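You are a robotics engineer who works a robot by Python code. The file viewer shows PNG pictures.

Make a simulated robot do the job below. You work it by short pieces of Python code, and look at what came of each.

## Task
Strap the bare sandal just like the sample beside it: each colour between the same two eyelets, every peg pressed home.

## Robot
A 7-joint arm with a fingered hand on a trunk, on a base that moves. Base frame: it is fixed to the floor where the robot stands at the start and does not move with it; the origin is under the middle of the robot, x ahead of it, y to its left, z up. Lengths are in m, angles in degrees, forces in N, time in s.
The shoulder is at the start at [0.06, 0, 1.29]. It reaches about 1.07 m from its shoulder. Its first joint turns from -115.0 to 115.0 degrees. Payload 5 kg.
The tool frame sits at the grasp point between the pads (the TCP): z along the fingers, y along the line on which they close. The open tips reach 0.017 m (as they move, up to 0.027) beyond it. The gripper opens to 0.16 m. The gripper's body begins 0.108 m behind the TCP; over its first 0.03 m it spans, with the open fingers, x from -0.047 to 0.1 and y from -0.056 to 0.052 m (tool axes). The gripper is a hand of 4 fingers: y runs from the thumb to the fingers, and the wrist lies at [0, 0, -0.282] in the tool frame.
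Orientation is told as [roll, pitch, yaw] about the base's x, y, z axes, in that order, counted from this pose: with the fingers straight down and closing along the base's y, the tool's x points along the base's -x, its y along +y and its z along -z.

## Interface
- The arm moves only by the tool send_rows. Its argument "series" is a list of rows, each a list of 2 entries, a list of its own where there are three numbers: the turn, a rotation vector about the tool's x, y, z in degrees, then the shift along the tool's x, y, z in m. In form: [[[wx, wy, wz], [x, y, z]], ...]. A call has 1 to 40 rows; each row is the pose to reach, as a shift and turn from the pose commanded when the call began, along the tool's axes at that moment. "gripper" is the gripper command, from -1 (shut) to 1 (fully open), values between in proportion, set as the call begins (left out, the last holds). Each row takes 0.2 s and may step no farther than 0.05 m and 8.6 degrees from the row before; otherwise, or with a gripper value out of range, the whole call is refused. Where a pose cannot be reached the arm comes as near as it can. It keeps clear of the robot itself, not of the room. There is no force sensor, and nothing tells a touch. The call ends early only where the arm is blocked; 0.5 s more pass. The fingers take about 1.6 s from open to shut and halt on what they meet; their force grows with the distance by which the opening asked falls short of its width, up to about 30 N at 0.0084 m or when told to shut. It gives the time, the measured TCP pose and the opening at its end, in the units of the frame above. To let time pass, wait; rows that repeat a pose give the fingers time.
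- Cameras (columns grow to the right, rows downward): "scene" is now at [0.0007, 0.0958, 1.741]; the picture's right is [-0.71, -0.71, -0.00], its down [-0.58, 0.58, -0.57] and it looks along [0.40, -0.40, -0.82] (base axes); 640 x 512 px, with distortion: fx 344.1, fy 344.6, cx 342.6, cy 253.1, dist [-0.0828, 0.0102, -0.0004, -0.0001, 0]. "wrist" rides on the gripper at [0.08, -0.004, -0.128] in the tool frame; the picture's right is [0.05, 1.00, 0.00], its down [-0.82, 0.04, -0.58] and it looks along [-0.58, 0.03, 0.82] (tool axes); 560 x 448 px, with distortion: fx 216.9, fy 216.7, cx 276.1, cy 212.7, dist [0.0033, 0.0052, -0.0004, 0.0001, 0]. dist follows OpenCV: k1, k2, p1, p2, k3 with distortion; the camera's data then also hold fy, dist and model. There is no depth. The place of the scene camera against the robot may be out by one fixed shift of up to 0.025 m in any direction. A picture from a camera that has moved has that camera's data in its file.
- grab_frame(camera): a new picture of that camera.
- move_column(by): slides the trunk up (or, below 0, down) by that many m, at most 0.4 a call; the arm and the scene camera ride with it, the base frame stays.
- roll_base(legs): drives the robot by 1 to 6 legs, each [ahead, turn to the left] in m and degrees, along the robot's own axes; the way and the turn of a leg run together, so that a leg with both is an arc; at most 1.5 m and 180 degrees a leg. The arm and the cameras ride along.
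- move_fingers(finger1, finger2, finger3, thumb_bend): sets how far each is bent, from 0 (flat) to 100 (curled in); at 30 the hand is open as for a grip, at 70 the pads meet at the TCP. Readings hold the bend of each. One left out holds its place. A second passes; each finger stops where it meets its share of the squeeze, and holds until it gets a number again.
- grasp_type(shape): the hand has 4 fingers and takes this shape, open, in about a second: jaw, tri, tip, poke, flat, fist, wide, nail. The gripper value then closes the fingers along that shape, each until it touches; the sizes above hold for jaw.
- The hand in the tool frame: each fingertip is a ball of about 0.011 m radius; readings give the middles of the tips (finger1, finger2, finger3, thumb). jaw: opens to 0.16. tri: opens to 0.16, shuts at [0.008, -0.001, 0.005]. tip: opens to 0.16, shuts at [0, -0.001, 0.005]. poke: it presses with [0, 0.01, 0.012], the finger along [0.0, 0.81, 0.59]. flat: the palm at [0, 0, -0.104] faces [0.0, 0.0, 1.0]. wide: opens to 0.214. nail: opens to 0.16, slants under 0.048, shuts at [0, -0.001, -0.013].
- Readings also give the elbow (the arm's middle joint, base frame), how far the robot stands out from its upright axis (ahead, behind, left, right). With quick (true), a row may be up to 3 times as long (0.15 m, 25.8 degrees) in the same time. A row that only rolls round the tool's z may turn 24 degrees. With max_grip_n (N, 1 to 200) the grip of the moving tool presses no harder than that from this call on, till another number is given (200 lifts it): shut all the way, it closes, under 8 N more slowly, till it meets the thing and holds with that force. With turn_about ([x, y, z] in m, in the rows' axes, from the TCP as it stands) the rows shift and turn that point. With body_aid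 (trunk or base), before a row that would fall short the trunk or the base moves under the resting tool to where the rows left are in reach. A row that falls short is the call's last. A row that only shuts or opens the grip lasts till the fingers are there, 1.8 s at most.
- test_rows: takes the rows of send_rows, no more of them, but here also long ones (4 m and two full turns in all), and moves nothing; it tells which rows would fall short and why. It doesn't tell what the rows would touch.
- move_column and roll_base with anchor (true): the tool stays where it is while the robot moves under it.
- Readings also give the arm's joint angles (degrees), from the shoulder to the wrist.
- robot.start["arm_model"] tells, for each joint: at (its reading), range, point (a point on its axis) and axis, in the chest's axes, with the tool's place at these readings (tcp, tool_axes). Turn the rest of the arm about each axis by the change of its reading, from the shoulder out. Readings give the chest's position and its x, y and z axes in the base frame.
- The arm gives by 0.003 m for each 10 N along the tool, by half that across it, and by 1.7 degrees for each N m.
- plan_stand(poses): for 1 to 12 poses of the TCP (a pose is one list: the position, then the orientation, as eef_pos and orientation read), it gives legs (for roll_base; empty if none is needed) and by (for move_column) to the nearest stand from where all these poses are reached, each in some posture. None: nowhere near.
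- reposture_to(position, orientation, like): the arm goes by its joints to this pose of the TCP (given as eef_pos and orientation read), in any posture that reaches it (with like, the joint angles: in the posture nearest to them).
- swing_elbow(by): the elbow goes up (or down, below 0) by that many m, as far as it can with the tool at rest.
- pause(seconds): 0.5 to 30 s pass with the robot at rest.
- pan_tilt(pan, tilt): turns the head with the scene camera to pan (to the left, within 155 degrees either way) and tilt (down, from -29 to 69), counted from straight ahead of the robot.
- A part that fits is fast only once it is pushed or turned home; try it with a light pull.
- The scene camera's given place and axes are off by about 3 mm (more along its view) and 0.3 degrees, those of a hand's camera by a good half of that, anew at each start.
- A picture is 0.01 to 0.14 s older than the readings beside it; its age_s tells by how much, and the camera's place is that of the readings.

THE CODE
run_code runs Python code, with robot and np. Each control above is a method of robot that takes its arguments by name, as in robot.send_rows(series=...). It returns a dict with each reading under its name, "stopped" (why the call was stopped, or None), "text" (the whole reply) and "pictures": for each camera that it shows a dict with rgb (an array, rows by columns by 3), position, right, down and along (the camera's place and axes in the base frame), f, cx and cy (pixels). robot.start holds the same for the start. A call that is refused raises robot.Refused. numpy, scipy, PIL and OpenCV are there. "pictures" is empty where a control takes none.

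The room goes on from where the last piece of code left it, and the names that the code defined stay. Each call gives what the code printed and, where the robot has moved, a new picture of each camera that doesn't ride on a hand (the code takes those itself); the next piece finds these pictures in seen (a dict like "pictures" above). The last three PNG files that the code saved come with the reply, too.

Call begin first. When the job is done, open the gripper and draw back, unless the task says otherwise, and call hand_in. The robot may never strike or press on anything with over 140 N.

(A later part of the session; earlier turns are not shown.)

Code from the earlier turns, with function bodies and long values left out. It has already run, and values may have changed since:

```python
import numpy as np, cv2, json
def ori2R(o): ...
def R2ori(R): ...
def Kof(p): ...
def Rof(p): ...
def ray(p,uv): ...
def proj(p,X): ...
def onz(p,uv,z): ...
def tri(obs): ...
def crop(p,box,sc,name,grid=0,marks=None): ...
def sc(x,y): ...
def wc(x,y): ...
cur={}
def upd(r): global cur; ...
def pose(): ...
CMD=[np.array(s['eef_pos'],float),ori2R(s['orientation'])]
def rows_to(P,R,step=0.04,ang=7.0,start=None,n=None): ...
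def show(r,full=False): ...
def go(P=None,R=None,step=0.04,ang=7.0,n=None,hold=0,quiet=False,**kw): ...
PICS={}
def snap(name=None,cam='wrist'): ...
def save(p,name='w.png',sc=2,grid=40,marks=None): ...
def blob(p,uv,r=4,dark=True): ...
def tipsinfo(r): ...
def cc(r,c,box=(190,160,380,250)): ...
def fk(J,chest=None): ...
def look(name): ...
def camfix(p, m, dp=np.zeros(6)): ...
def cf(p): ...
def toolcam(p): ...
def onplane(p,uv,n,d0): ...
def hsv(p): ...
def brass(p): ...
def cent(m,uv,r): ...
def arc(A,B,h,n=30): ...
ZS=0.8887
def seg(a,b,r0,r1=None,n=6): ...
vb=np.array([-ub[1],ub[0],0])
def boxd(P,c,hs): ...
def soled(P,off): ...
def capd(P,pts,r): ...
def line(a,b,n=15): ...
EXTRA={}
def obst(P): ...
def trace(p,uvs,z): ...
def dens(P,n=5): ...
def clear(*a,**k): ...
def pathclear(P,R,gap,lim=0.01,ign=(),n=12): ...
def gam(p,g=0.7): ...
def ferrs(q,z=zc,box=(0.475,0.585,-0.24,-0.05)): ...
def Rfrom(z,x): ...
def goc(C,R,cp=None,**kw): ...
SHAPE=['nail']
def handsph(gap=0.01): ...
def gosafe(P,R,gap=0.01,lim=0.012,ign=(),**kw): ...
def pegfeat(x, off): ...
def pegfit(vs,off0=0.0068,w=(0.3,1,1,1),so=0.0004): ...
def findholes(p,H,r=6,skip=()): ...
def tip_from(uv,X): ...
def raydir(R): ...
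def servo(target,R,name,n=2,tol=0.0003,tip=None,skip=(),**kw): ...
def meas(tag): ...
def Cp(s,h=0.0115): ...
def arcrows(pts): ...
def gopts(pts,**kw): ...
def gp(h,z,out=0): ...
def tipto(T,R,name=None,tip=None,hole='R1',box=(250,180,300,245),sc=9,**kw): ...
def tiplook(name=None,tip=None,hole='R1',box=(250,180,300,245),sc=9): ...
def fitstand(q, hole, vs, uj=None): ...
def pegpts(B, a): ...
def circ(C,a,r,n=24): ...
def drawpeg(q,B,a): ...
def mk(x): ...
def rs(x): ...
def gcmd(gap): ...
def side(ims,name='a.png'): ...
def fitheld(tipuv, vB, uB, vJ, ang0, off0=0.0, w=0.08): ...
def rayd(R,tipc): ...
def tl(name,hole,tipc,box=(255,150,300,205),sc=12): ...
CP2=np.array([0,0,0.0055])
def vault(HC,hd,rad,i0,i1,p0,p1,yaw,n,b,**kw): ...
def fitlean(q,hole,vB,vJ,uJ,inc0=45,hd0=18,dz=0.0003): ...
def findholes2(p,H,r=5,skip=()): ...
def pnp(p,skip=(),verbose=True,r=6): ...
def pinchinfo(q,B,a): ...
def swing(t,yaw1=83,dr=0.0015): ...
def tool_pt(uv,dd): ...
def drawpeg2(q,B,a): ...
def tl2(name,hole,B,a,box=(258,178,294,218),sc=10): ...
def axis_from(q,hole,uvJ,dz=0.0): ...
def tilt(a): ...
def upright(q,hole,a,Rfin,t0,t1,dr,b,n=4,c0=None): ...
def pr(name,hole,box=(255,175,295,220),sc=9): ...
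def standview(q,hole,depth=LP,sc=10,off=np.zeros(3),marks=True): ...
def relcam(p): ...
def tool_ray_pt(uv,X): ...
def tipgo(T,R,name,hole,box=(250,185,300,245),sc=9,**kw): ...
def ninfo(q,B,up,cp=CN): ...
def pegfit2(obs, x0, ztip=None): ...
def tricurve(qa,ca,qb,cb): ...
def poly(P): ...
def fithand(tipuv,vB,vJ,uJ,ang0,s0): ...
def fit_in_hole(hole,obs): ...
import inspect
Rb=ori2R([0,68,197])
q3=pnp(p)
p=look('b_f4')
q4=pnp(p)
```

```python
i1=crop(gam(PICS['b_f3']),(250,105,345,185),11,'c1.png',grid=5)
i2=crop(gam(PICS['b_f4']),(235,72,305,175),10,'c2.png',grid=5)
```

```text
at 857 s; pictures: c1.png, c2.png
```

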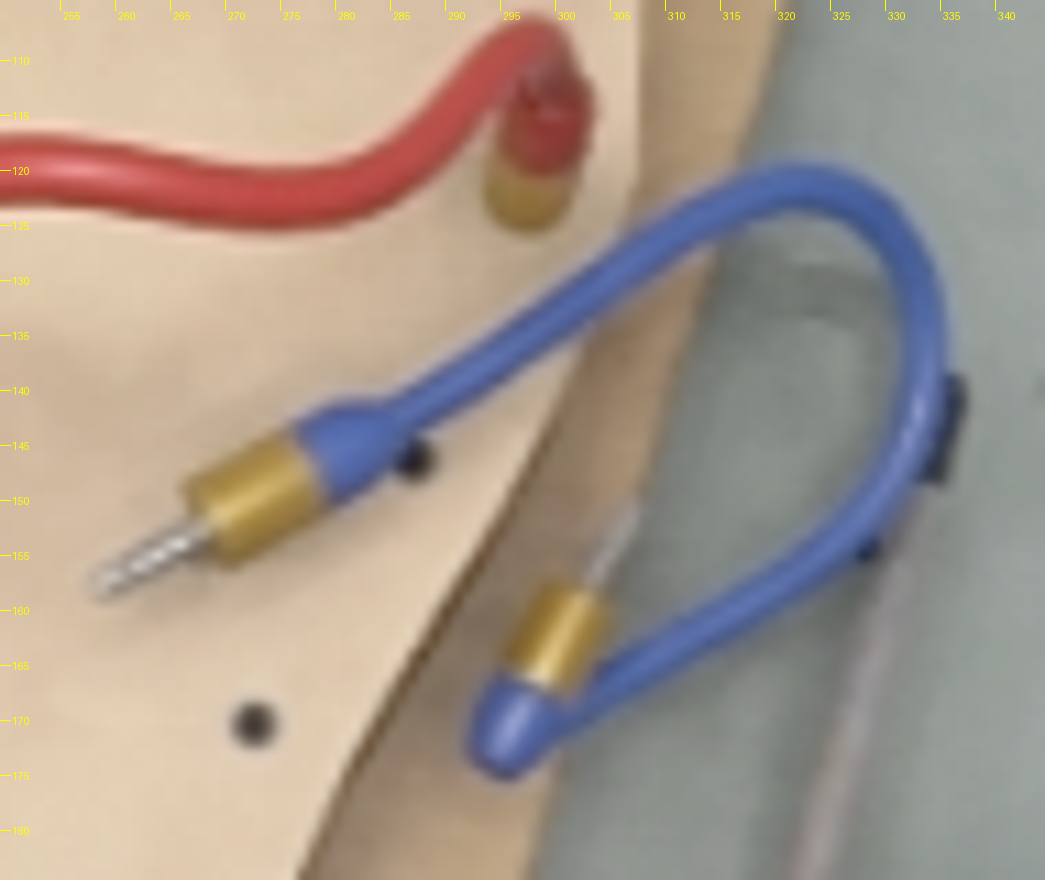

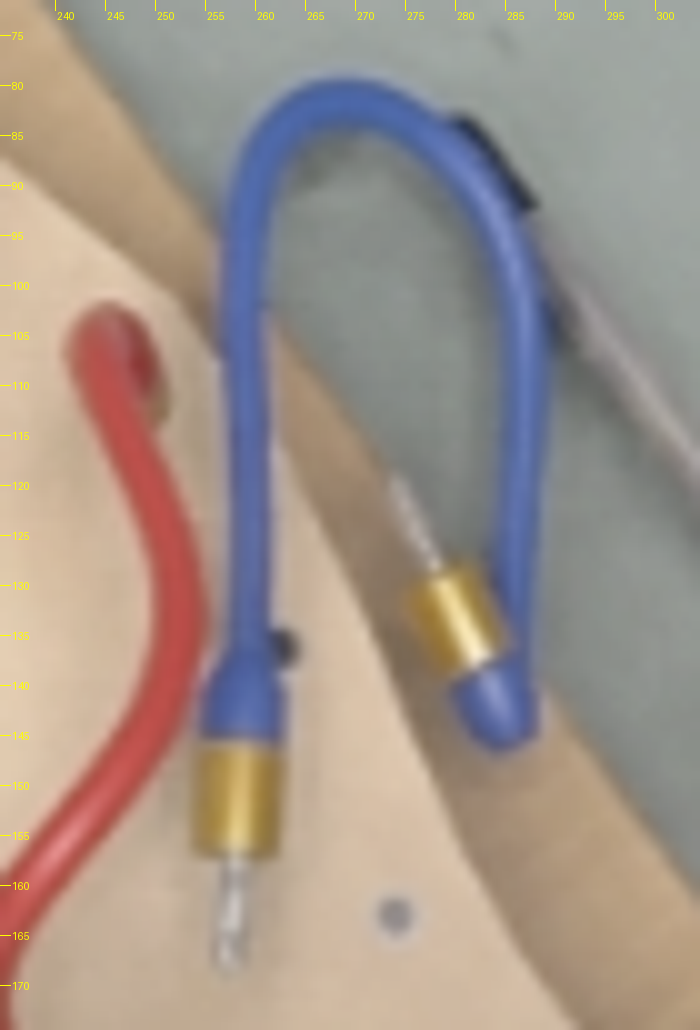

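```python
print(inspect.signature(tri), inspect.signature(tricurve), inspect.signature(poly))
def tri2(qa,ua,qb,ub):
    o1,d1=ray(qa,ua); o2,d2=ray(qb,ub)
    A=np.c_[d1,-d2]; t=np.linalg.lstsq(A,o2-o1,rcond=None)[0]
    X1=o1+t[0]*d1; X2=o2+t[1]*d2
    return (X1+X2)/2, np.linalg.norm(X1-X2)*1000
for n,ua,ub in [('A tip',(259.3,157.5),(257.3,167.3)),('A B',(268.1,152.4),(258.0,157.0)),('A J',(277.2,147.2),(258.5,145.7)),('A top',(285,142.9),(259.2,137.0)),
  ('B tip',(306.8,151.3),(274.5,120.0)),('B B',(302.0,158.9),(278.6,129.0)),('B J',(298.4,166.3),(282.3,138.0)),('B top',(295.0,173.3),(285.5,145.0))]:
    X,e=tri2(q3,ua,q4,ub); print(n,X.round(4),round(e,2))
print(EXTRA['red'])
```

```text
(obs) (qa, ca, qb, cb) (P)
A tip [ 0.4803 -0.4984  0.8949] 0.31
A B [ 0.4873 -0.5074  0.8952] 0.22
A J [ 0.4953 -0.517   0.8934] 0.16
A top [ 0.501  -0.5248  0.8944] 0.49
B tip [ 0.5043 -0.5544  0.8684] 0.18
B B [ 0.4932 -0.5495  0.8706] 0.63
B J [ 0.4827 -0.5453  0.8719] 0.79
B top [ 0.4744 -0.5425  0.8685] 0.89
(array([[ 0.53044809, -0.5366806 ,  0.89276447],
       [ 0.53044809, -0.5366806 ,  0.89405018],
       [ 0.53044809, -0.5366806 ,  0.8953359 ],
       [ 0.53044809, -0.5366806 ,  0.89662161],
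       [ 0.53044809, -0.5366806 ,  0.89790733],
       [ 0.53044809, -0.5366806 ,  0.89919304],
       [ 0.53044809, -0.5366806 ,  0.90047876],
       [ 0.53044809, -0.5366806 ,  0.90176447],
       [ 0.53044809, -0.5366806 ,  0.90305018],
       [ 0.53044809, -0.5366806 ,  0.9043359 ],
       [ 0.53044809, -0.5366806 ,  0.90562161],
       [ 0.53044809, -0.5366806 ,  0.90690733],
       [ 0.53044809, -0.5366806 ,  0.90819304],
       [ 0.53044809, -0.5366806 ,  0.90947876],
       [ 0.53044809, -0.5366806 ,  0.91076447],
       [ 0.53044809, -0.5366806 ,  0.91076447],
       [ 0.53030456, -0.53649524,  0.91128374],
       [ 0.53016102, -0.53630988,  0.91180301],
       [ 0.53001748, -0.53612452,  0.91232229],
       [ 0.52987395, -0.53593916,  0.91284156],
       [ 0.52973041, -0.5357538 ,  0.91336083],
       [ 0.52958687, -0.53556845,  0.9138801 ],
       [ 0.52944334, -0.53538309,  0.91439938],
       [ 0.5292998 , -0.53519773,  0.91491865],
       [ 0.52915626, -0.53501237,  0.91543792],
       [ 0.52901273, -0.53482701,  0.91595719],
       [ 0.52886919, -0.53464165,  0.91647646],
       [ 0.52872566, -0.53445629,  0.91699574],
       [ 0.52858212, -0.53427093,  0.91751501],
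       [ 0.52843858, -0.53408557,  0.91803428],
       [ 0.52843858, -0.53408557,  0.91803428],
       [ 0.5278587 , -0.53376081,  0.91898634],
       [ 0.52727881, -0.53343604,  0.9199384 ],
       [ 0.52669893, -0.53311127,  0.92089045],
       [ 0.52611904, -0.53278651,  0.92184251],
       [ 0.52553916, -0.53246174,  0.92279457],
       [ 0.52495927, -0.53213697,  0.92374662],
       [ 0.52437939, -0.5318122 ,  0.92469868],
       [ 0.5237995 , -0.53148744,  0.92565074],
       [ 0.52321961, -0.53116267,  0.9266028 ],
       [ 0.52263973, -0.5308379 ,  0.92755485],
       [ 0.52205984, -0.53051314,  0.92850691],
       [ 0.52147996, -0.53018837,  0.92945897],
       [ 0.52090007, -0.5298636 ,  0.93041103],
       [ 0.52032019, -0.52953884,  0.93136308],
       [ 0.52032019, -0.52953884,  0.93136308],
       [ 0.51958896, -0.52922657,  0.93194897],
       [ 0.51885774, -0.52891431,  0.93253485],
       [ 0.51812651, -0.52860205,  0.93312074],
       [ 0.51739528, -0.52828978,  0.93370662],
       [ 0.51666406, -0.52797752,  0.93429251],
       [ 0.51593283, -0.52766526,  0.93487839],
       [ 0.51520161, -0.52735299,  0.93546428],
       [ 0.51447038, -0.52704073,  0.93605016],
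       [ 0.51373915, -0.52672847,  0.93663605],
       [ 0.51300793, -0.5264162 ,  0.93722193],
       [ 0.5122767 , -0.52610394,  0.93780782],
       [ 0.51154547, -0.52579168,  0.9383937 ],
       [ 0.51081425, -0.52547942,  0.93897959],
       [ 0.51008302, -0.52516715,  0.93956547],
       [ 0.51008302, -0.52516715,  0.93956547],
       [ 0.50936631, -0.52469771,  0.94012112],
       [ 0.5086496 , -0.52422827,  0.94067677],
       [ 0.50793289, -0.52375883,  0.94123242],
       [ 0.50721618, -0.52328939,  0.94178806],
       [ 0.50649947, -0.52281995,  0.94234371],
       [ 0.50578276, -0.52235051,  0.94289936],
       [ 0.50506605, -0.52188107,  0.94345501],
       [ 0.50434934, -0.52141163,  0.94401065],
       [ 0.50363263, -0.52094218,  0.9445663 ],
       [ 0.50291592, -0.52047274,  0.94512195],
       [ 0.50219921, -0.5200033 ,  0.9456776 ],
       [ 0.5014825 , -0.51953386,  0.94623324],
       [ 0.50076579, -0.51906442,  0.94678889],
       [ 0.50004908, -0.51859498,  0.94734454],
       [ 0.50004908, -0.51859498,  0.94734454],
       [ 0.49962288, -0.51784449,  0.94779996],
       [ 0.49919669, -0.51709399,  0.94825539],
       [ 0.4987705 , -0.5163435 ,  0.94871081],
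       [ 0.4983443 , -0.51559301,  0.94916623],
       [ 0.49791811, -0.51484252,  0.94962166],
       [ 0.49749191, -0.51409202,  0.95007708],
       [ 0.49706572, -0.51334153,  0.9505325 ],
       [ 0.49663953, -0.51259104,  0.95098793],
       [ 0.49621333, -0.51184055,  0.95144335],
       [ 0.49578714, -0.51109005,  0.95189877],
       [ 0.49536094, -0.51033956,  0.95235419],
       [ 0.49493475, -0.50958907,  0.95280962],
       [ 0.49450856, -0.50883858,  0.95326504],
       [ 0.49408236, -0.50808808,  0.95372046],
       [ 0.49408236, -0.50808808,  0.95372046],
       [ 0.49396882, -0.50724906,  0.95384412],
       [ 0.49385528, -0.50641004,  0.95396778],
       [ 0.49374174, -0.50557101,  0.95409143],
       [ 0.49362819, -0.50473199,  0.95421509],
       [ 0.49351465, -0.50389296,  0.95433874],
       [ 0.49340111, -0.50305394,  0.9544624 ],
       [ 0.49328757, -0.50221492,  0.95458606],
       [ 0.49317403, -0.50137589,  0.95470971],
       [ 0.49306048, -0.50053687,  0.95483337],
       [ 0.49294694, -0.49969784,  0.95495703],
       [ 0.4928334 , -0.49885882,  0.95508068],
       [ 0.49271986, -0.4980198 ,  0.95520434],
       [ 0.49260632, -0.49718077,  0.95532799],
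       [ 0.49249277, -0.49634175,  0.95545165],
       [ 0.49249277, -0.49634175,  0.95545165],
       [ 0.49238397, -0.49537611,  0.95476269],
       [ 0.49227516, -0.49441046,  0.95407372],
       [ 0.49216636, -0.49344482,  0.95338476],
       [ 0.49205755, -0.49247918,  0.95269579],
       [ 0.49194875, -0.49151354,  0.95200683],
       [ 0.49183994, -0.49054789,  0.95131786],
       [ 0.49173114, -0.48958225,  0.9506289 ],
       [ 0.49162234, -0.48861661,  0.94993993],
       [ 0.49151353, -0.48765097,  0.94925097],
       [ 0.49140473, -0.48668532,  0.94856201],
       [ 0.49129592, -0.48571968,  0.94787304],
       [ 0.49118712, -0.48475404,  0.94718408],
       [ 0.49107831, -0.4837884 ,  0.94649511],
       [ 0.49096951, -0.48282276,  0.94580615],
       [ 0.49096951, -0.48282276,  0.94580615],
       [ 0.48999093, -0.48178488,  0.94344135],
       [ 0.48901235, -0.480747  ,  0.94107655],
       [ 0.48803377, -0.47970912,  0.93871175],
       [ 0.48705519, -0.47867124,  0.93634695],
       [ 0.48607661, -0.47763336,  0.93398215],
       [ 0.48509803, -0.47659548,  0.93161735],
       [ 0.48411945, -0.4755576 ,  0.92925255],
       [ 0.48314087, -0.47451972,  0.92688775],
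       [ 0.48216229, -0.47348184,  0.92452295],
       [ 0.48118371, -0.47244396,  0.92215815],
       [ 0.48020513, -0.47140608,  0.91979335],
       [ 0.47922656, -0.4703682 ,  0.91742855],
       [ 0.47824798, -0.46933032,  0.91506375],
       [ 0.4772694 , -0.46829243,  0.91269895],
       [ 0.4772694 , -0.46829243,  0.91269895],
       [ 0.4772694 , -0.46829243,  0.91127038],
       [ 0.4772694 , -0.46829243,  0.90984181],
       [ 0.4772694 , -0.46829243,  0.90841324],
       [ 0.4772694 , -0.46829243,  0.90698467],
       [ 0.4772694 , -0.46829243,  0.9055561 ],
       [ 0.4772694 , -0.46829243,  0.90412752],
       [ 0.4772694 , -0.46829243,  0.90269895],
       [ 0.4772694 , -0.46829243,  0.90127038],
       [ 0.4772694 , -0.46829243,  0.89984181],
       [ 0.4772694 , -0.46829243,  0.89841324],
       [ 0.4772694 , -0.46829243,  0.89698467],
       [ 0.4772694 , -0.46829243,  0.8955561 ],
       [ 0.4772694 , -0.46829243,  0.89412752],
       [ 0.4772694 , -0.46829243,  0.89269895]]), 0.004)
at 857 s; pictures: none, as the robot has not moved
```

```python
c3=np.array([(390,422),(500,352),(600,285),(700,220),(760,195),(810,187),(860,205),(900,255),(922,330),(920,410),(895,480),(850,530),(780,580),(700,630),(620,678),(560,720)])/11+[249.5,104.5]
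c4=np.array([(247,655),(247,550),(246,450),(243,350),(242,260),(250,190),(275,135),(315,106),(360,100),(410,115),(460,155),(500,220),(522,300),(525,400),(520,500),(515,600),(515,690)])/10+[234.5,71.5]
out=tricurve(q3,c3,q4,c4)
print(out if not isinstance(out,tuple) else [np.round(o,4) for o in out])
```

```text
[[ 0.50144851 -0.52508708  0.89352073]
 [ 0.51110692 -0.53567849  0.89176724]
 [ 0.51997832 -0.54523188  0.8910063 ]
 [ 0.52906075 -0.55499469  0.88955641]
 [ 0.53440473 -0.56173448  0.88617617]
 [ 0.53652652 -0.56715379  0.88519858]
 [ 0.53745826 -0.57362529  0.88093851]
 [ 0.53727299 -0.5809985   0.87123617]
 [ 0.54078359 -0.59089864  0.84542388]
 [ 0.5211699  -0.58621702  0.86782954]
 [ 0.51546053 -0.58604862  0.86061446]
 [ 0.50761952 -0.5806133   0.86368027]
 [ 0.5001217  -0.57287458  0.86522504]
 [ 0.49299358 -0.56432965  0.8654393 ]
 [ 0.48567901 -0.55549873  0.86712469]
 [ 0.4798775  -0.54918939  0.86730425]]
at 857 s; pictures: none, as the robot has not moved
```

```python
for uv in [(224,140),(222,160),(220,172),(216,185),(208,250),(215,256),(235,261),(255,254),(266,238),(270,215),(275,185),(283,167),(294,151),(303,135),(307,120)]:
    print(uv,onz(q3,uv,ZS).round(4))
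print('sample right edge')
for uv in [(147,210),(153,190),(157,170),(163,150),(175,130),(186,112)]:
    print(uv,onz(q3,uv,ZS).round(4))
print('board left edge', [onz(q3,uv,0.863).round(4) for uv in [(201,187),(222,130),(172,273)]],'sample board right edge',[onz(q3,uv,0.863).round(4) for uv in [(182,187),(200,135)]])
SHAPE[0]='tip'
C=np.array([0.5367,-0.569,0.884])
for yaw in (90,100,110):
  for pit in (0,10,20,30):
    R=ori2R([0,pit,yaw]); print(yaw,pit,clear(C-R@CP2,R,0.02))
SHAPE[0]='nail'
```

```text
(224, 140) [ 0.497  -0.4553  0.8887]
(222, 160) [ 0.4736 -0.4562  0.8887]
(220, 172) [ 0.4595 -0.4559  0.8887]
(216, 185) [ 0.4441 -0.4534  0.8887]
(208, 250) [ 0.3704 -0.4548  0.8887]
(215, 256) [ 0.3648 -0.4634  0.8887]
(235, 261) [ 0.3619 -0.4862  0.8887]
(255, 254) [ 0.3723 -0.5074  0.8887]
(266, 238) [ 0.3916 -0.5174  0.8887]
(270, 215) [ 0.418  -0.5186  0.8887]
(275, 185) [ 0.4529 -0.5199  0.8887]
(283, 167) [ 0.4749 -0.5264  0.8887]
(294, 151) [ 0.4952 -0.5368  0.8887]
(303, 135) [ 0.5154 -0.5449  0.8887]
(307, 120) [ 0.5338 -0.5474  0.8887]
sample right edge
(147, 210) [ 0.4062 -0.3818  0.8887]
(153, 190) [ 0.4293 -0.3849  0.8887]
(157, 170) [ 0.4523 -0.3858  0.8887]
(163, 150) [ 0.4759 -0.3889  0.8887]
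(175, 130) [ 0.5007 -0.3988  0.8887]
(186, 112) [ 0.5233 -0.408   0.8887]
board left edge [array([ 0.443 , -0.4286,  0.863 ]), array([ 0.5187, -0.4444,  0.863 ]), array([ 0.3337, -0.4091,  0.863 ])] sample board right edge [array([ 0.4399, -0.4054,  0.863 ]), array([ 0.5084, -0.418 ,  0.863 ])]
Traceback (most recent call last):
  File "code19", line 3, in clear
    def clear(*a,**k): return [(float(x),y,z) for x,y,z in _clear(*a,**k)]
                                                           ~~~~~~^^^^^^^^
  File "code18", line 47, in clear
    for o,d in obst(W).items():
               ~~~~^^^
  File "code18", line 31, in obst
    D={'bench':boxd(P,np.array([0.505,-0.47,ZM-0.02]),np.array([.185,.43,.02])),
               ~~~~^^^^^^^^^^^^^^^^^^^^^^^^^^^^^^^^^^^^^^^^^^^^^^^^^^^^^^^^^^^^
  File "code18", line 19, in boxd
    L=np.stack([(P-c)@ub,(P-c)@vb,P[:,2]-c[2]],1); q=np.abs(L)-hs
                ~~~~~^~~
ValueError: matmul: Input operand 1 has a mismatch in its core dimension 0, with gufunc signature (n?,k),(k,m?)->(n?,m?) (size 2 is different from 3)
at 857 s; pictures: none, as the robot has not moved
```

```python
print(vb)
ub=np.array([vb[1],-vb[0],0.0]); print(ub)
import types, dis
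gl=set()
def names(co):
    for ins in dis.get_instructions(co):
        if ins.opname=='LOAD_GLOBAL': gl.add(ins.argval)
    for c in co.co_consts:
        if isinstance(c,types.CodeType): names(c)
for k,v in list(globals().items()):
    if isinstance(v,types.FunctionType) and v.__code__.co_filename.startswith('code'): names(v.__code__)
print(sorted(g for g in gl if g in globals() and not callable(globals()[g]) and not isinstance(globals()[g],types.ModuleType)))
SHAPE[0]='tip'
C=np.array([0.5367,-0.569,0.884])
for yaw in (90,100,110):
  for pit in (0,10,20,30):
    R=ori2R([0,pit,yaw]); print(yaw,pit,clear(C-R@CP2,R,0.02))
SHAPE[0]='nail'
```

```text
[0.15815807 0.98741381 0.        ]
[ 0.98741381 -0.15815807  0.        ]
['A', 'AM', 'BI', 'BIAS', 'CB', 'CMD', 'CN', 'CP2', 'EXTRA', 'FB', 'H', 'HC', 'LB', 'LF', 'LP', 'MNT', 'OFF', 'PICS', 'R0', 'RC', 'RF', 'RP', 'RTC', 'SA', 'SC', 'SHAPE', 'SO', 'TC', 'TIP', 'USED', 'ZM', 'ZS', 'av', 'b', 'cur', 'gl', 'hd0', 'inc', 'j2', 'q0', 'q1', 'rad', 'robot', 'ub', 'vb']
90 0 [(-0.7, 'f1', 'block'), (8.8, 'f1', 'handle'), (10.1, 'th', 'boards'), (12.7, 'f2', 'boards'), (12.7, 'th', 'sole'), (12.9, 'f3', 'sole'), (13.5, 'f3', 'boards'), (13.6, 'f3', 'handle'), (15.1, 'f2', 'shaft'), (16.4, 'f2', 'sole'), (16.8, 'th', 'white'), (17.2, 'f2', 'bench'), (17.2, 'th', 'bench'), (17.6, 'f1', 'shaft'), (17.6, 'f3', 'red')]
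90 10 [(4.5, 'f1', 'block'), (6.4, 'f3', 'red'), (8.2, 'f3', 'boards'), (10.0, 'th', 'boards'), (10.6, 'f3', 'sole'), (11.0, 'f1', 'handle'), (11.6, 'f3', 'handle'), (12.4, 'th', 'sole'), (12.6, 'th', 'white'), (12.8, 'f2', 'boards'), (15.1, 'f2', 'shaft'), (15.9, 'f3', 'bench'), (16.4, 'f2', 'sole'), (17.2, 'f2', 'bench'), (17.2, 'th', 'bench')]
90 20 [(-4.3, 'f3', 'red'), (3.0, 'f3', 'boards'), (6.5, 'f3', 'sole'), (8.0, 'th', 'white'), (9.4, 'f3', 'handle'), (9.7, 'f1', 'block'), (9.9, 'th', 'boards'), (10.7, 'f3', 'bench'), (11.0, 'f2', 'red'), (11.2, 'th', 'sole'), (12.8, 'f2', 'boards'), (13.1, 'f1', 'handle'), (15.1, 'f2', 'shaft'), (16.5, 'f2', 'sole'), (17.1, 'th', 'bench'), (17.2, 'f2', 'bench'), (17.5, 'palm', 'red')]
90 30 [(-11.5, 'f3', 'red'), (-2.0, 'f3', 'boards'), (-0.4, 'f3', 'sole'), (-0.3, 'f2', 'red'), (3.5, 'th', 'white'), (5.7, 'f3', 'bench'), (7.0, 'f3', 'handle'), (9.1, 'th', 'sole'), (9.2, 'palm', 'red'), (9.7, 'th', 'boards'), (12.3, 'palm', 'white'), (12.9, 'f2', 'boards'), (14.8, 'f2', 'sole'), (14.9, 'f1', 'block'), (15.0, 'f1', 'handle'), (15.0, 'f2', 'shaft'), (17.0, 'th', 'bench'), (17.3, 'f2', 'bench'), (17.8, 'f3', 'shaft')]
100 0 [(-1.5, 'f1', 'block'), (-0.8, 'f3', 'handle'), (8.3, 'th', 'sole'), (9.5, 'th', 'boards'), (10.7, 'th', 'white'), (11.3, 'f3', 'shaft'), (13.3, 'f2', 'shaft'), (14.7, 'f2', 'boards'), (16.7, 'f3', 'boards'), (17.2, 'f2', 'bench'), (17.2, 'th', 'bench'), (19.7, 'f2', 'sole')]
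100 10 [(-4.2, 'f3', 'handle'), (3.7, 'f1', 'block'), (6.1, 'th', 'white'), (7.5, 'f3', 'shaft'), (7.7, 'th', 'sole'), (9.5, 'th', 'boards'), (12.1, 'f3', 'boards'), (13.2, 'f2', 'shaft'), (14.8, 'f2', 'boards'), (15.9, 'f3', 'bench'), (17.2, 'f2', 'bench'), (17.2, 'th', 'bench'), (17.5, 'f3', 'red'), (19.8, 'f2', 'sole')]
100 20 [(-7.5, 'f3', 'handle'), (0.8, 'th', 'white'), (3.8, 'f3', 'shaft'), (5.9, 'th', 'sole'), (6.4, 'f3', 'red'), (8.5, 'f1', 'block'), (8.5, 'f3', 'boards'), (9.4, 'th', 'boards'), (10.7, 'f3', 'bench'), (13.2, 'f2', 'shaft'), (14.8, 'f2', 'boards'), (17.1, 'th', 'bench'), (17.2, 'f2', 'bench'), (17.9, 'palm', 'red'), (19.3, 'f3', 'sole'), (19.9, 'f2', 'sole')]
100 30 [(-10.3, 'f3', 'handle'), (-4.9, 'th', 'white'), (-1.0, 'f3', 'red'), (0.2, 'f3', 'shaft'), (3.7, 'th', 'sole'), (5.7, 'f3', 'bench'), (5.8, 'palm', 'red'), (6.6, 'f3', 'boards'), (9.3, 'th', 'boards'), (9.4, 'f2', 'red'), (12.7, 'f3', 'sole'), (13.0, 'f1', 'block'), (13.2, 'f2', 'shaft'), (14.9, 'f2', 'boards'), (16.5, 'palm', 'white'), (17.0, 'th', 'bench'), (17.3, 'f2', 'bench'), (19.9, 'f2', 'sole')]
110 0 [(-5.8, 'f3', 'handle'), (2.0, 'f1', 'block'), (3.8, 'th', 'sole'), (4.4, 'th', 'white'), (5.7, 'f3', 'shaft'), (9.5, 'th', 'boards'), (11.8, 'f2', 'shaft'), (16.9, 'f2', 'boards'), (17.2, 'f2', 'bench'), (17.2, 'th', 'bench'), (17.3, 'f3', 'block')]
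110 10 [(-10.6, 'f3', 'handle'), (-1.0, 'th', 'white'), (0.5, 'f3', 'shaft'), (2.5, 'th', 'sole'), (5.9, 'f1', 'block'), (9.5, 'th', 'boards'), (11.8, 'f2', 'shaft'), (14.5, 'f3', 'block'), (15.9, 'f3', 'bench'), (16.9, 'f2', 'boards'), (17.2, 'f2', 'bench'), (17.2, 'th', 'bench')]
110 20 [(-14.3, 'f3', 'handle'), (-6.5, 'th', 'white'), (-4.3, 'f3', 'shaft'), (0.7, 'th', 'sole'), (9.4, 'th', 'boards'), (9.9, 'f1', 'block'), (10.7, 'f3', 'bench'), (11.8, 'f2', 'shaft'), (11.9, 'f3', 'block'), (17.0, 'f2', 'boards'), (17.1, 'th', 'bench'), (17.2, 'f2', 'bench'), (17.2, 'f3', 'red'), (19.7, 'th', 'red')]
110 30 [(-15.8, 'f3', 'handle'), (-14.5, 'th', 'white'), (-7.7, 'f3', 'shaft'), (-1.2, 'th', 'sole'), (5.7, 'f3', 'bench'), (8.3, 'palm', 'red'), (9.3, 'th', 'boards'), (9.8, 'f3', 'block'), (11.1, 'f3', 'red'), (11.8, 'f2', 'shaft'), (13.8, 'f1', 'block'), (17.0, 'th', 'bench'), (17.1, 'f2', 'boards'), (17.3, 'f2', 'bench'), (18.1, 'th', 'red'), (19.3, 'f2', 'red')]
at 857 s; pictures: none, as the robot has not moved
```

```python
Rg=ori2R([6,8,90])
gosafe(np.array([0.51,-0.535,1.03]),Rg,gap=0.015,step=0.02,ang=6)
SHAPE[0]='tip'
print(clear(CMD[0],CMD[1],0.16), clear(C-Rg@CP2,Rg,0.02))
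upd(robot.grasp_type(shape='tip'))
go(CMD[0],Rg,n=1,hold=10,gripper=-0.75,max_grip_n=200)
upd(robot.pause(seconds=0.5)); tipsinfo(cur)
gosafe(C-Rg@CP2+np.array([0,0.0,0.06]),Rg,gap=0.02,step=0.02,lim=0.005)
p=look('b_g1'); q=pnp(p); save(p,'w.png',marks=[proj(q,C)[0]])
```

```text
t 859.5 pos [0.5102, -0.5354, 1.0295] ori [6.2, 7.8, 90.0] gap 0.0147 stop None | err mm [ 0.2 -0.4 -0.5] [ 0.2  0.2 -0. ] J [12.7, 78.1, -89.6, 64.8, 37.3, 107.0, 68.2]
[] [(5.5, 'f3', 'red'), (7.7, 'th', 'boards'), (11.7, 'f3', 'sole'), (12.8, 'th', 'sole'), (13.8, 'f1', 'block'), (14.5, 'f2', 'boards'), (14.7, 'th', 'white'), (14.8, 'th', 'bench'), (16.1, 'f2', 'sole'), (17.0, 'f2', 'shaft'), (17.1, 'f1', 'handle'), (18.3, 'f3', 'handle'), (19.4, 'f2', 'bench'), (19.6, 'f3', 'boards')]
t 865.1 pos [0.5101, -0.5356, 1.0293] ori [5.9, 7.9, 90.2] gap 0.0204 stop None | err mm [ 0.1 -0.6 -0.7] [ 0.1 -0.1  0.2] J [12.7, 78.0, -89.5, 64.9, 37.5, 106.8, 68.1]
tip gap 0.0204 bend [1.0, 65.0, 1.0, 65.0] [[0.0309, 0.125, -0.0147], [0.0001, 0.0205, 0.0064], [-0.0301, 0.1233, -0.0134], [0.0006, -0.0231, 0.0042]]
t 867.1 pos [0.5384, -0.5677, 0.9489] ori [6.0, 7.9, 90.2] gap 0.0204 stop None | err mm [ 1.1  0.5 -0.5] [0.1 0.  0.2] J [19.8, 84.8, -86.5, 52.4, 43.8, 102.2, 76.6]
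t 867.7 pos [0.5384, -0.5679, 0.9489] ori [5.9, 7.9, 90.2] gap 0.0204 stop None | err mm [ 1.1  0.3 -0.5] [ 0.1 -0.1  0.2] J [19.7, 84.8, -86.5, 52.8, 44.0, 102.0, 76.6]
  pnp ['L3', 'L2'] d mm [-0.99 -0.5  -0.25] deg [-0.03  0.01  0.05] max res 0.03
at 868 s; pictures: scene, w.png
```

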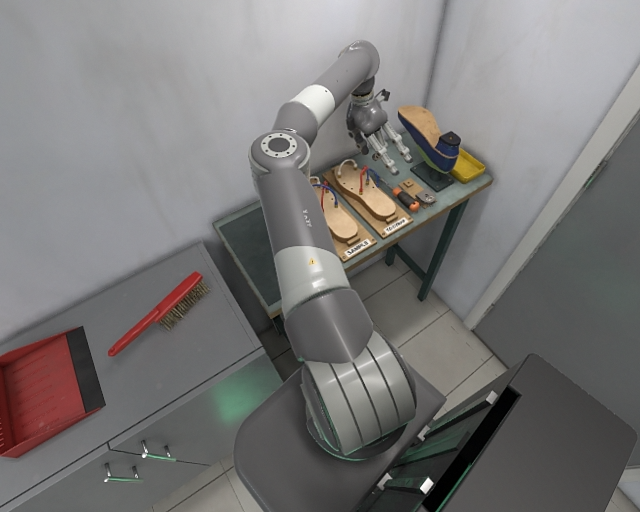

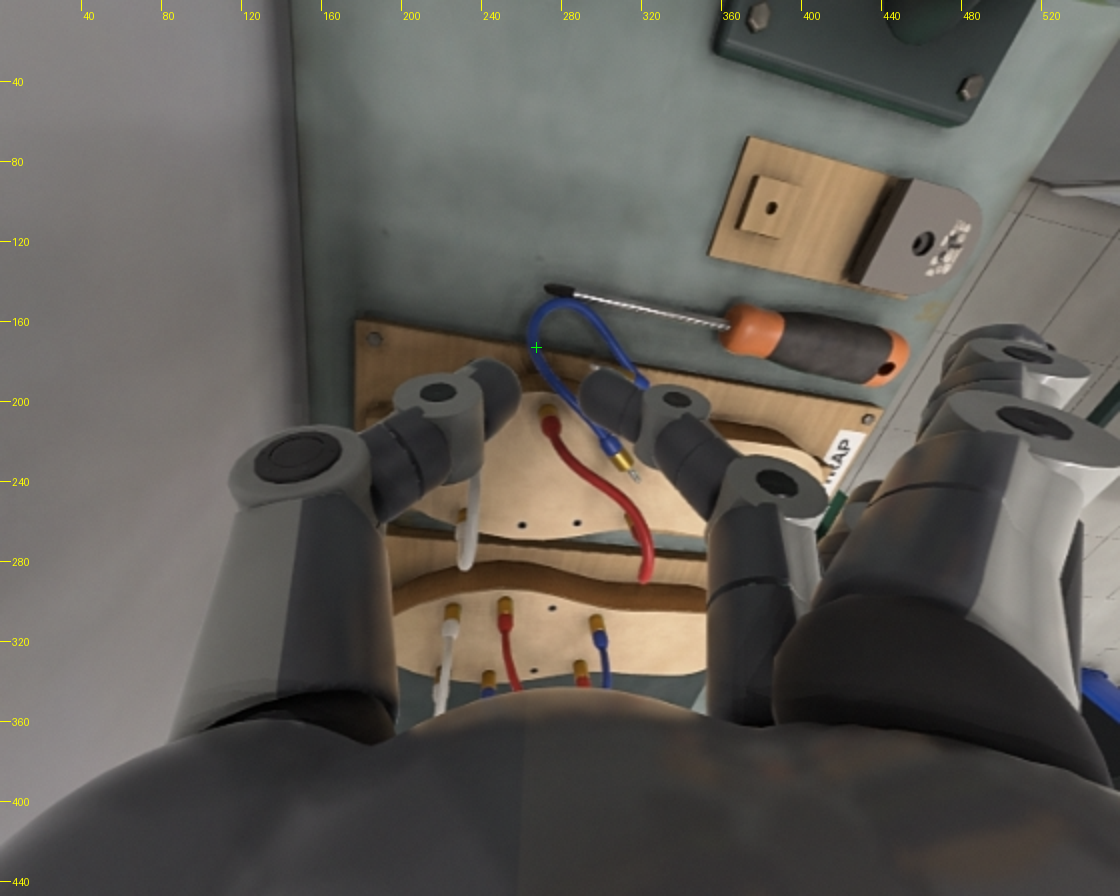

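```python
q5=q
crop(gam(p),(250,138,330,245),9,'c.png',grid=5,marks=[proj(q,x)[0] for x in out[:8]])
```

```text
at 868 s; pictures: c.png
```

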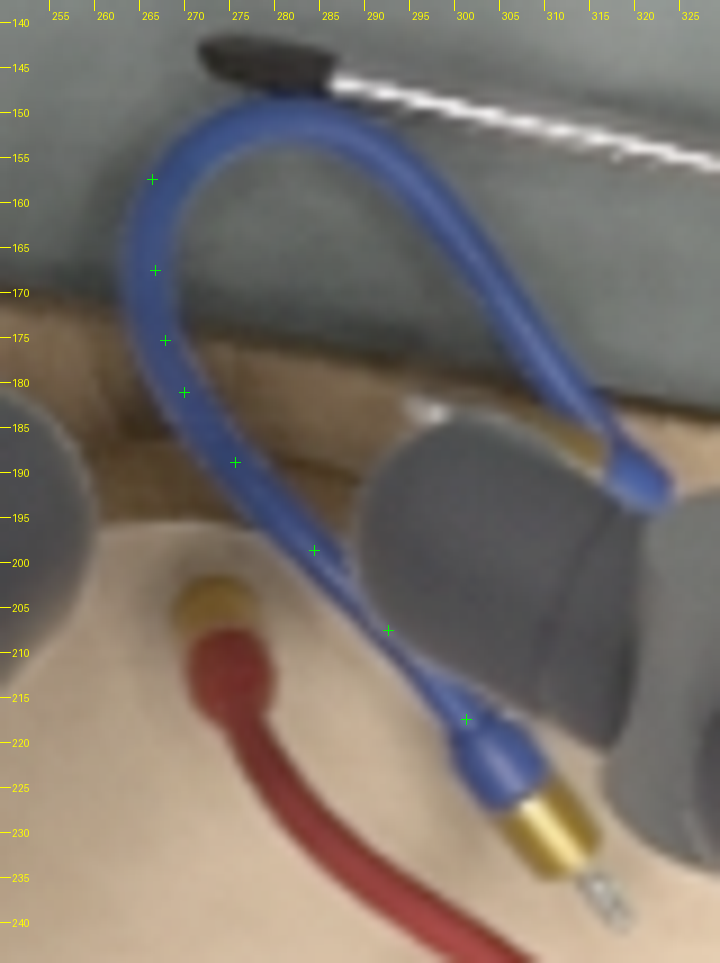

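```python
from scipy.interpolate import CubicSpline, splprep, splev
from scipy.optimize import least_squares
c5=np.array([(468,722),(390,630),(315,552),(240,470),(185,392),(158,330),(148,265),(160,200),(195,153),(245,126),(300,118),(360,135),(420,183),(475,260),(530,345),(590,425)])/9+[249.5,137.5]
def dense(c,n=400):
    tck,_=splprep(c.T,s=0); return np.array(splev(np.linspace(0,1,n),tck)).T
def curvefit(views,X0,w=300):
    Dn=[(qq,dense(cc)) for qq,cc in views]
    def fun(x):
        X=x.reshape(-1,3); r=[]
        for qq,dd in Dn:
            U=proj(qq,X)
            for u_ in U:
                k=np.argmin(((dd-u_)**2).sum(1)); k=min(max(k,1),len(dd)-2)
                t=dd[k+1]-dd[k-1]; t/=np.linalg.norm(t); e=u_-dd[k]
                r.append(e[0]*t[1]-e[1]*t[0])
        r+=list(((X[3:]-3*X[2:-1]+3*X[1:-2]-X[:-3])*w).ravel())
        r+=list(((X-X0)*30).ravel())
        return np.array(r)
    s_=least_squares(fun,X0.ravel()); 
    print('max res',np.abs(s_.fun[:len(X0)*len(views)]).max().round(2))
    return s_.x.reshape(-1,3)
X0_=out.copy(); X0_[8]=[0.531,-0.585,0.869]
tck,_=splprep(X0_.T,s=2e-5); X0_=np.array(splev(np.linspace(0,1,24),tck)).T
Xc=curvefit([(q3,c3),(q4,c4),(q5,c5)],X0_)
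sl=np.r_[0,np.cumsum(np.linalg.norm(np.diff(Xc,axis=0),axis=1))]
print(np.c_[sl,Xc].round(4))
```

```text
max res 0.47
[[ 0.      0.5015 -0.5251  0.8935]
 [ 0.0069  0.506  -0.5303  0.893 ]
 [ 0.0138  0.5107 -0.5355  0.8924]
 [ 0.0209  0.5155 -0.5406  0.8919]
 [ 0.028   0.5204 -0.5457  0.8912]
 [ 0.0351  0.5253 -0.5507  0.8902]
 [ 0.042   0.5299 -0.5557  0.8889]
 [ 0.0487  0.5338 -0.5608  0.887 ]
 [ 0.055   0.5366 -0.5659  0.8846]
 [ 0.0611  0.5381 -0.571   0.8816]
 [ 0.067   0.538  -0.5757  0.8781]
 [ 0.0728  0.5364 -0.5801  0.8746]
 [ 0.0786  0.5331 -0.5837  0.8714]
 [ 0.0845  0.5284 -0.586   0.8688]
 [ 0.0904  0.523  -0.5869  0.8665]
 [ 0.096   0.5177 -0.5864  0.8648]
 [ 0.1014  0.5128 -0.5845  0.8638]
 [ 0.1067  0.5084 -0.5815  0.8634]
 [ 0.1123  0.5043 -0.5776  0.8635]
 [ 0.1183  0.5004 -0.5731  0.8638]
 [ 0.1248  0.4964 -0.5681  0.8642]
 [ 0.1318  0.492  -0.5625  0.8646]
 [ 0.1396  0.4871 -0.5566  0.8653]
 [ 0.1479  0.4816 -0.5504  0.8662]]
at 868 s; pictures: none, as the robot has not moved
```

```python
C=np.array([0.5368,-0.5665,0.8842])
bb=q['P']-CMD[0]; print(bb)
go(C-Rg@CP2-bb+np.array([0,0,0.02]),Rg,step=0.012)
p=look('b_g2'); q=pnp(p); bb=q['P']-CMD[0]; print(bb)
go(C-Rg@CP2-bb,Rg,step=0.006)
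p=look('b_g3'); q=pnp(p); print((q['P']+q['R']@CP2-C).round(4))
save(p,'w.png'); crop(gam(p),(240,160,320,240),10,'c.png',grid=5,marks=[proj(q,x)[0] for x in Xc[2:14]]+[proj(q,q['P']+q['R']@CP2)[0]])
```

```text
[-0.00093136 -0.00123385 -0.00050937]
t 868.9 pos [0.539, -0.5648, 0.9096] ori [5.9, 7.9, 90.1] gap 0.0204 stop None | err mm [ 0.7 -0.3 -0.5] [ 0.1 -0.1  0.1] J [18.8, 89.1, -87.4, 54.0, 49.1, 99.4, 77.6]
t 869.5 pos [0.539, -0.5648, 0.9096] ori [5.9, 7.9, 90.2] gap 0.0204 stop None | err mm [ 0.7 -0.3 -0.5] [ 0.1 -0.1  0.2] J [18.8, 89.1, -87.4, 54.1, 49.2, 99.4, 77.6]
  pnp ['L3', 'L2'] d mm [-1.17 -0.14 -0.14] deg [-0.01  0.01  0.04] max res 0.02
[-0.00132372 -0.0011826  -0.00040743]
t 870.7 pos [0.5391, -0.5632, 0.8906] ori [5.9, 7.9, 90.2] gap 0.0204 stop None | err mm [0.4 1.4 0.6] [ 0.1 -0.1  0.2] J [18.9, 90.4, -86.6, 53.7, 50.5, 97.5, 78.8]
t 871.6 pos [0.5393, -0.5632, 0.8903] ori [5.9, 7.9, 90.2] gap 0.0204 stop None | err mm [0.6 1.4 0.3] [ 0.1 -0.1  0.2] J [18.9, 90.4, -86.6, 53.7, 50.5, 97.5, 78.8]
  pnp ['L3', 'L2'] d mm [-0.56 -0.72 -0.47] deg [-0.02  0.01  0.03] max res 0.02
[0.0006 0.0003 0.0001]
at 872 s; pictures: scene, w.png, c.png
```

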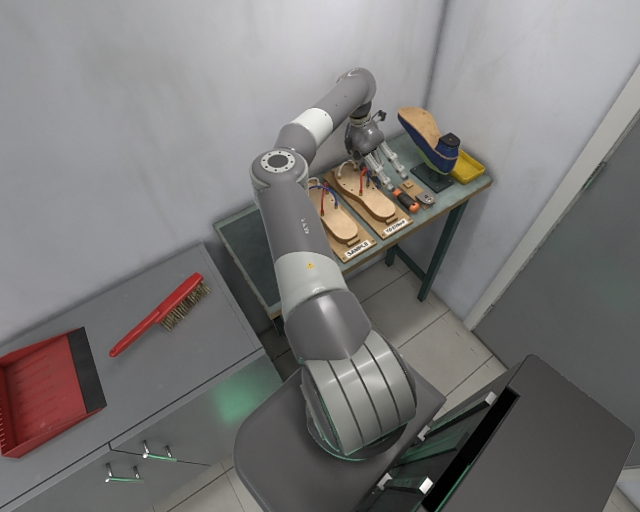

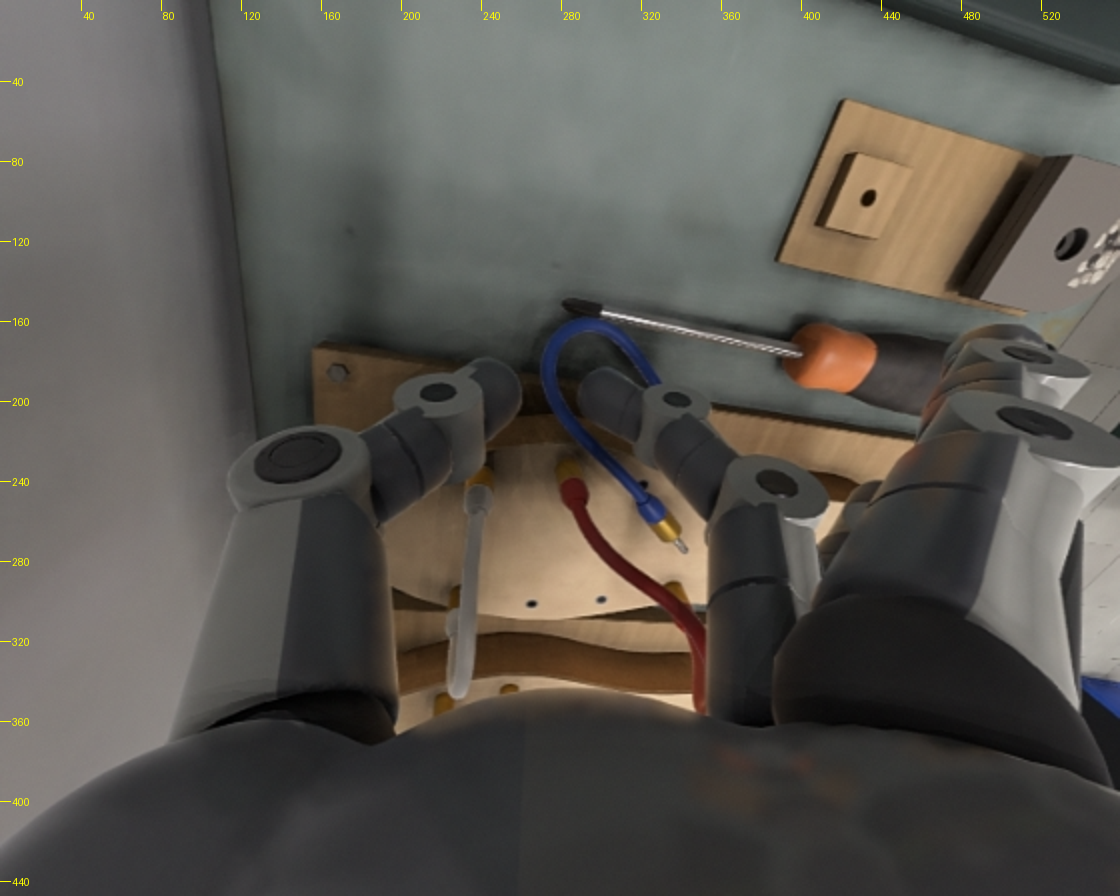

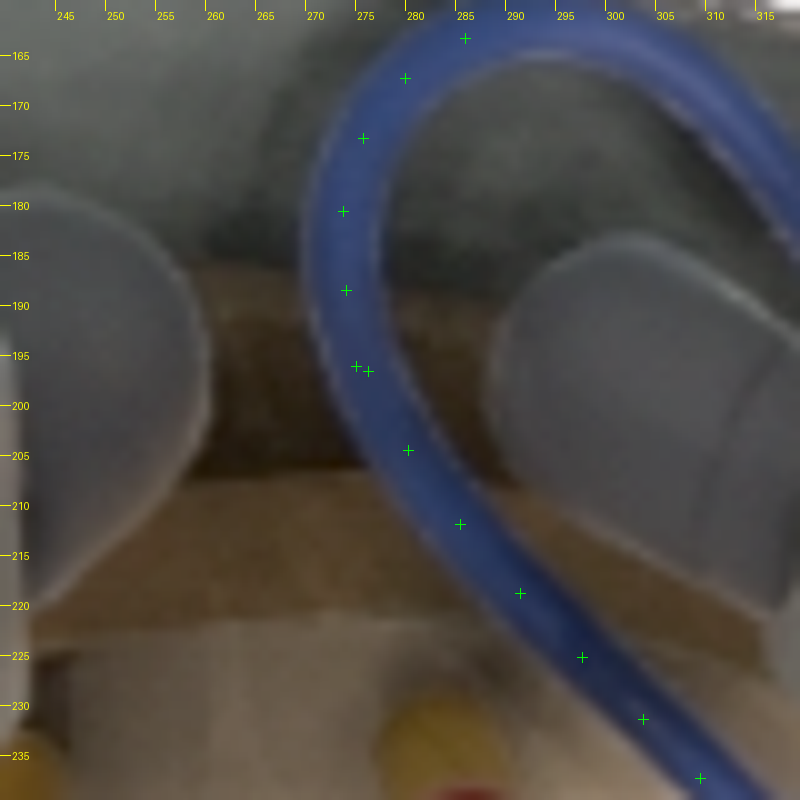

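```python
go(CMD[0],Rg,n=1,hold=8,gripper=-1,max_grip_n=5)
tipsinfo(cur)
p=look('b_g4'); i1=crop(gam(p),(220,140,360,300),4,'c.png',grid=20)
go(CMD[0]+np.array([-0.008,0,0.010]),Rg,step=0.004)
p=look('b_g5'); i2=crop(gam(p),(220,140,360,300),4,'c.png',grid=20)
side([i1,i2],'a.png'); save(p,'w.png'); tipsinfo(cur)
```

```text
t 874.9 pos [0.5393, -0.5632, 0.8903] ori [5.9, 7.9, 90.2] gap 0.0 stop None | err mm [0.6 1.4 0.3] [ 0.1 -0.1  0.2] J [18.9, 90.4, -86.6, 53.7, 50.5, 97.5, 78.8]
tip gap 0.0 bend [22.0, 70.0, 17.0, 70.0] [[0.0302, 0.1009, 0.0015], [-0.0001, 0.0106, 0.0079], [-0.0297, 0.1054, 0.0011], [0.0001, -0.0149, 0.0052]]
t 875.9 pos [0.5392, -0.5633, 0.8903] ori [5.9, 7.9, 90.2] gap 0.0 stop None | err mm [0.5 1.3 0.3] [ 0.1 -0.1  0.2] J [18.9, 90.4, -86.6, 53.7, 50.5, 97.5, 78.8]
t 878.1 pos [0.532, -0.5637, 0.8998] ori [5.8, 7.9, 90.2] gap 0.0 stop None | err mm [ 1.3  0.9 -0.2] [ 0.1 -0.2  0.2] J [18.1, 89.4, -86.3, 56.2, 49.9, 97.6, 77.0]
t 878.9 pos [0.5319, -0.5639, 0.8994] ori [5.9, 7.8, 90.2] gap 0.0 stop None | err mm [ 1.2  0.7 -0.6] [ 0.2 -0.1  0.2] J [18.2, 89.4, -86.4, 56.1, 49.9, 97.6, 77.0]
tip gap 0.0 bend [22.0, 70.0, 17.0, 70.0] [[0.0302, 0.1009, 0.0015], [0.0001, 0.01, 0.0076], [-0.0297, 0.1054, 0.0011], [0.0001, -0.0149, 0.0052]]
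at 879 s; pictures: scene, c.png, a.png, w.png
```

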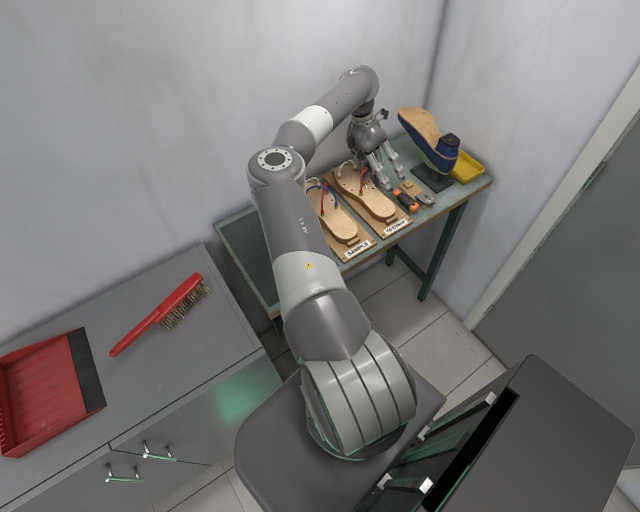

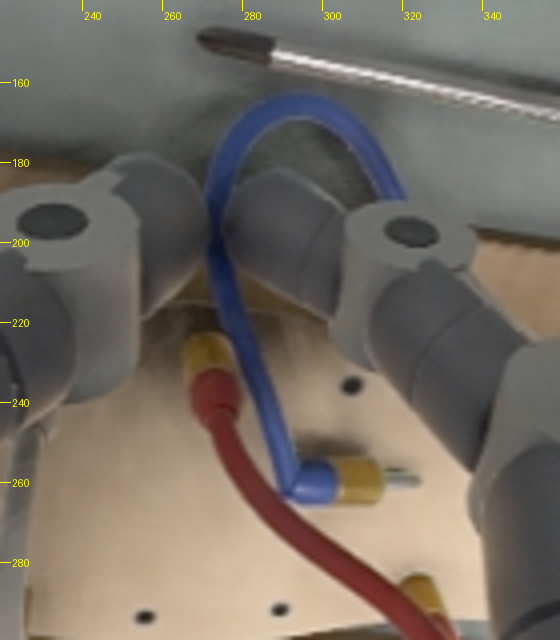

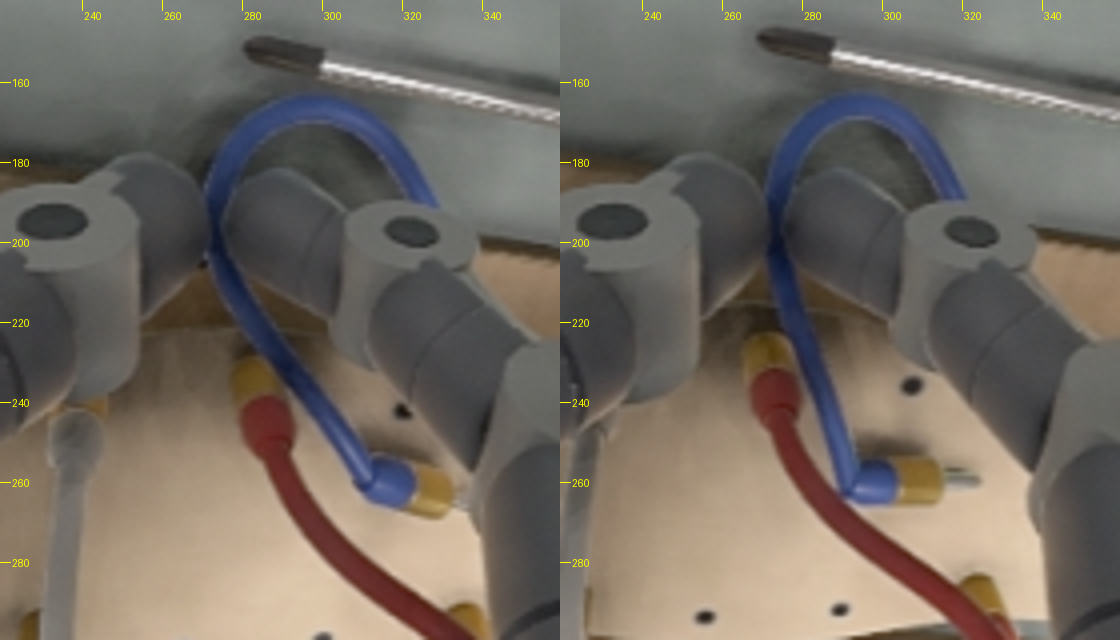

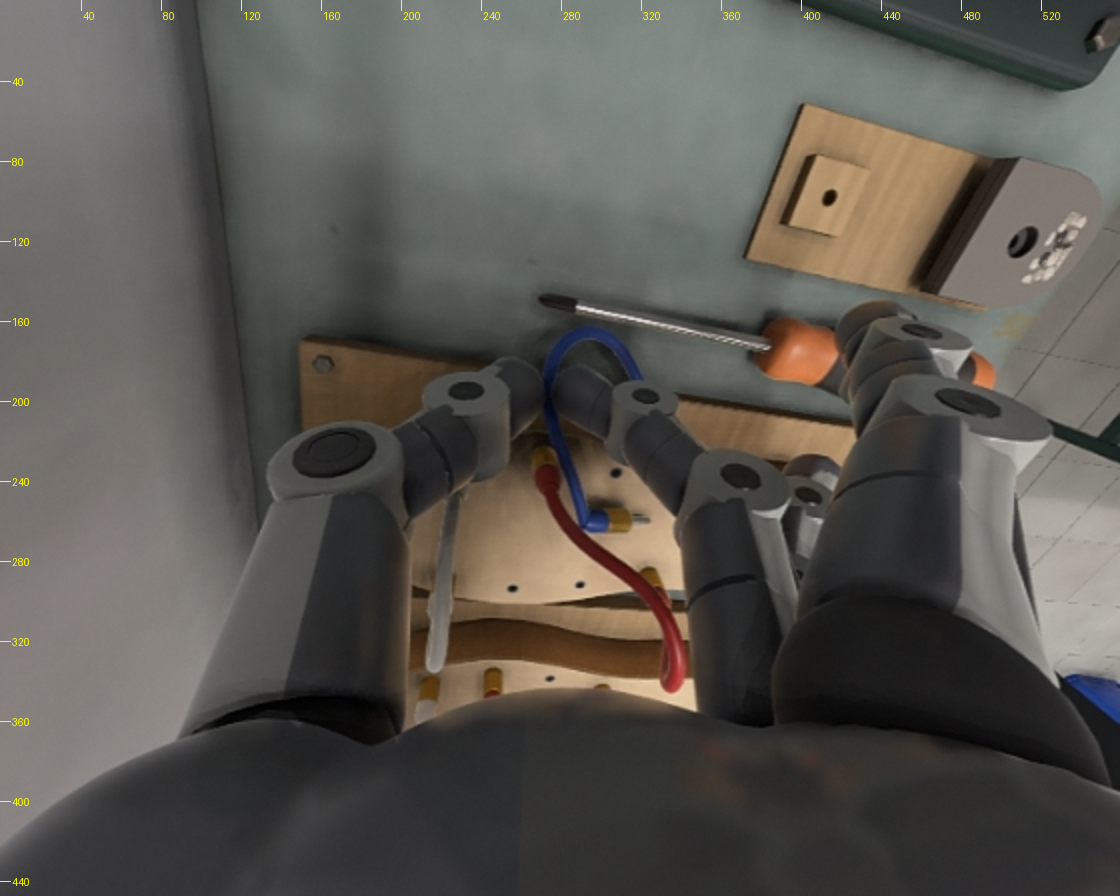

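```python
P1=CMD[0]+np.array([-0.05,0,0.008])
print(pathclear(P1,Rg,0.002))
go(P1,Rg,step=0.006)
p=look('b_g6'); save(p,'w1.png')
P2=CMD[0]+np.array([-0.01,0.0,0.05])
print(pathclear(P2,Rg,0.002))
go(P2,Rg,step=0.006)
upd(robot.pause(seconds=1.0))
p=look('b_g7'); save(p,'w.png'); tipsinfo(cur)
```

```text
{('th', 'white'): (8.8, 0.08), ('th', 'sole'): (9.3, 0.08), ('th', 'red'): (9.2, 0.58)}
t 881.2 pos [0.48, -0.5647, 0.9076] ori [5.9, 7.9, 90.2] gap 0.0 stop None | err mm [-0.7 -0.1 -0.4] [ 0.1 -0.1  0.2] J [15.4, 87.2, -85.6, 67.7, 50.0, 95.6, 69.2]
t 882.1 pos [0.4798, -0.5647, 0.9075] ori [5.9, 7.8, 90.2] gap 0.0 stop None | err mm [-0.9 -0.1 -0.5] [ 0.2 -0.1  0.2] J [15.5, 87.2, -85.6, 67.6, 49.9, 95.7, 69.3]
{}
t 884.6 pos [0.4704, -0.5637, 0.9582] ori [5.9, 7.8, 90.2] gap 0.0 stop None | err mm [-0.3  0.9  0.2] [ 0.2 -0.1  0.2] J [15.2, 82.6, -86.2, 69.3, 44.9, 98.3, 66.6]
t 886.4 pos [0.4708, -0.5636, 0.958] ori [5.9, 7.8, 90.2] gap 0.0 stop None | err mm [ 0.1  1.  -0. ] [ 0.2 -0.1  0.2] J [15.2, 82.6, -86.2, 69.2, 44.9, 98.4, 66.6]
tip gap 0.0 bend [22.0, 70.0, 17.0, 70.0] [[0.0302, 0.1009, 0.0015], [0.0, 0.0105, 0.0078], [-0.0297, 0.1054, 0.0011], [0.0001, -0.0149, 0.0052]]
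at 886 s; pictures: scene, w1.png, w.png
```

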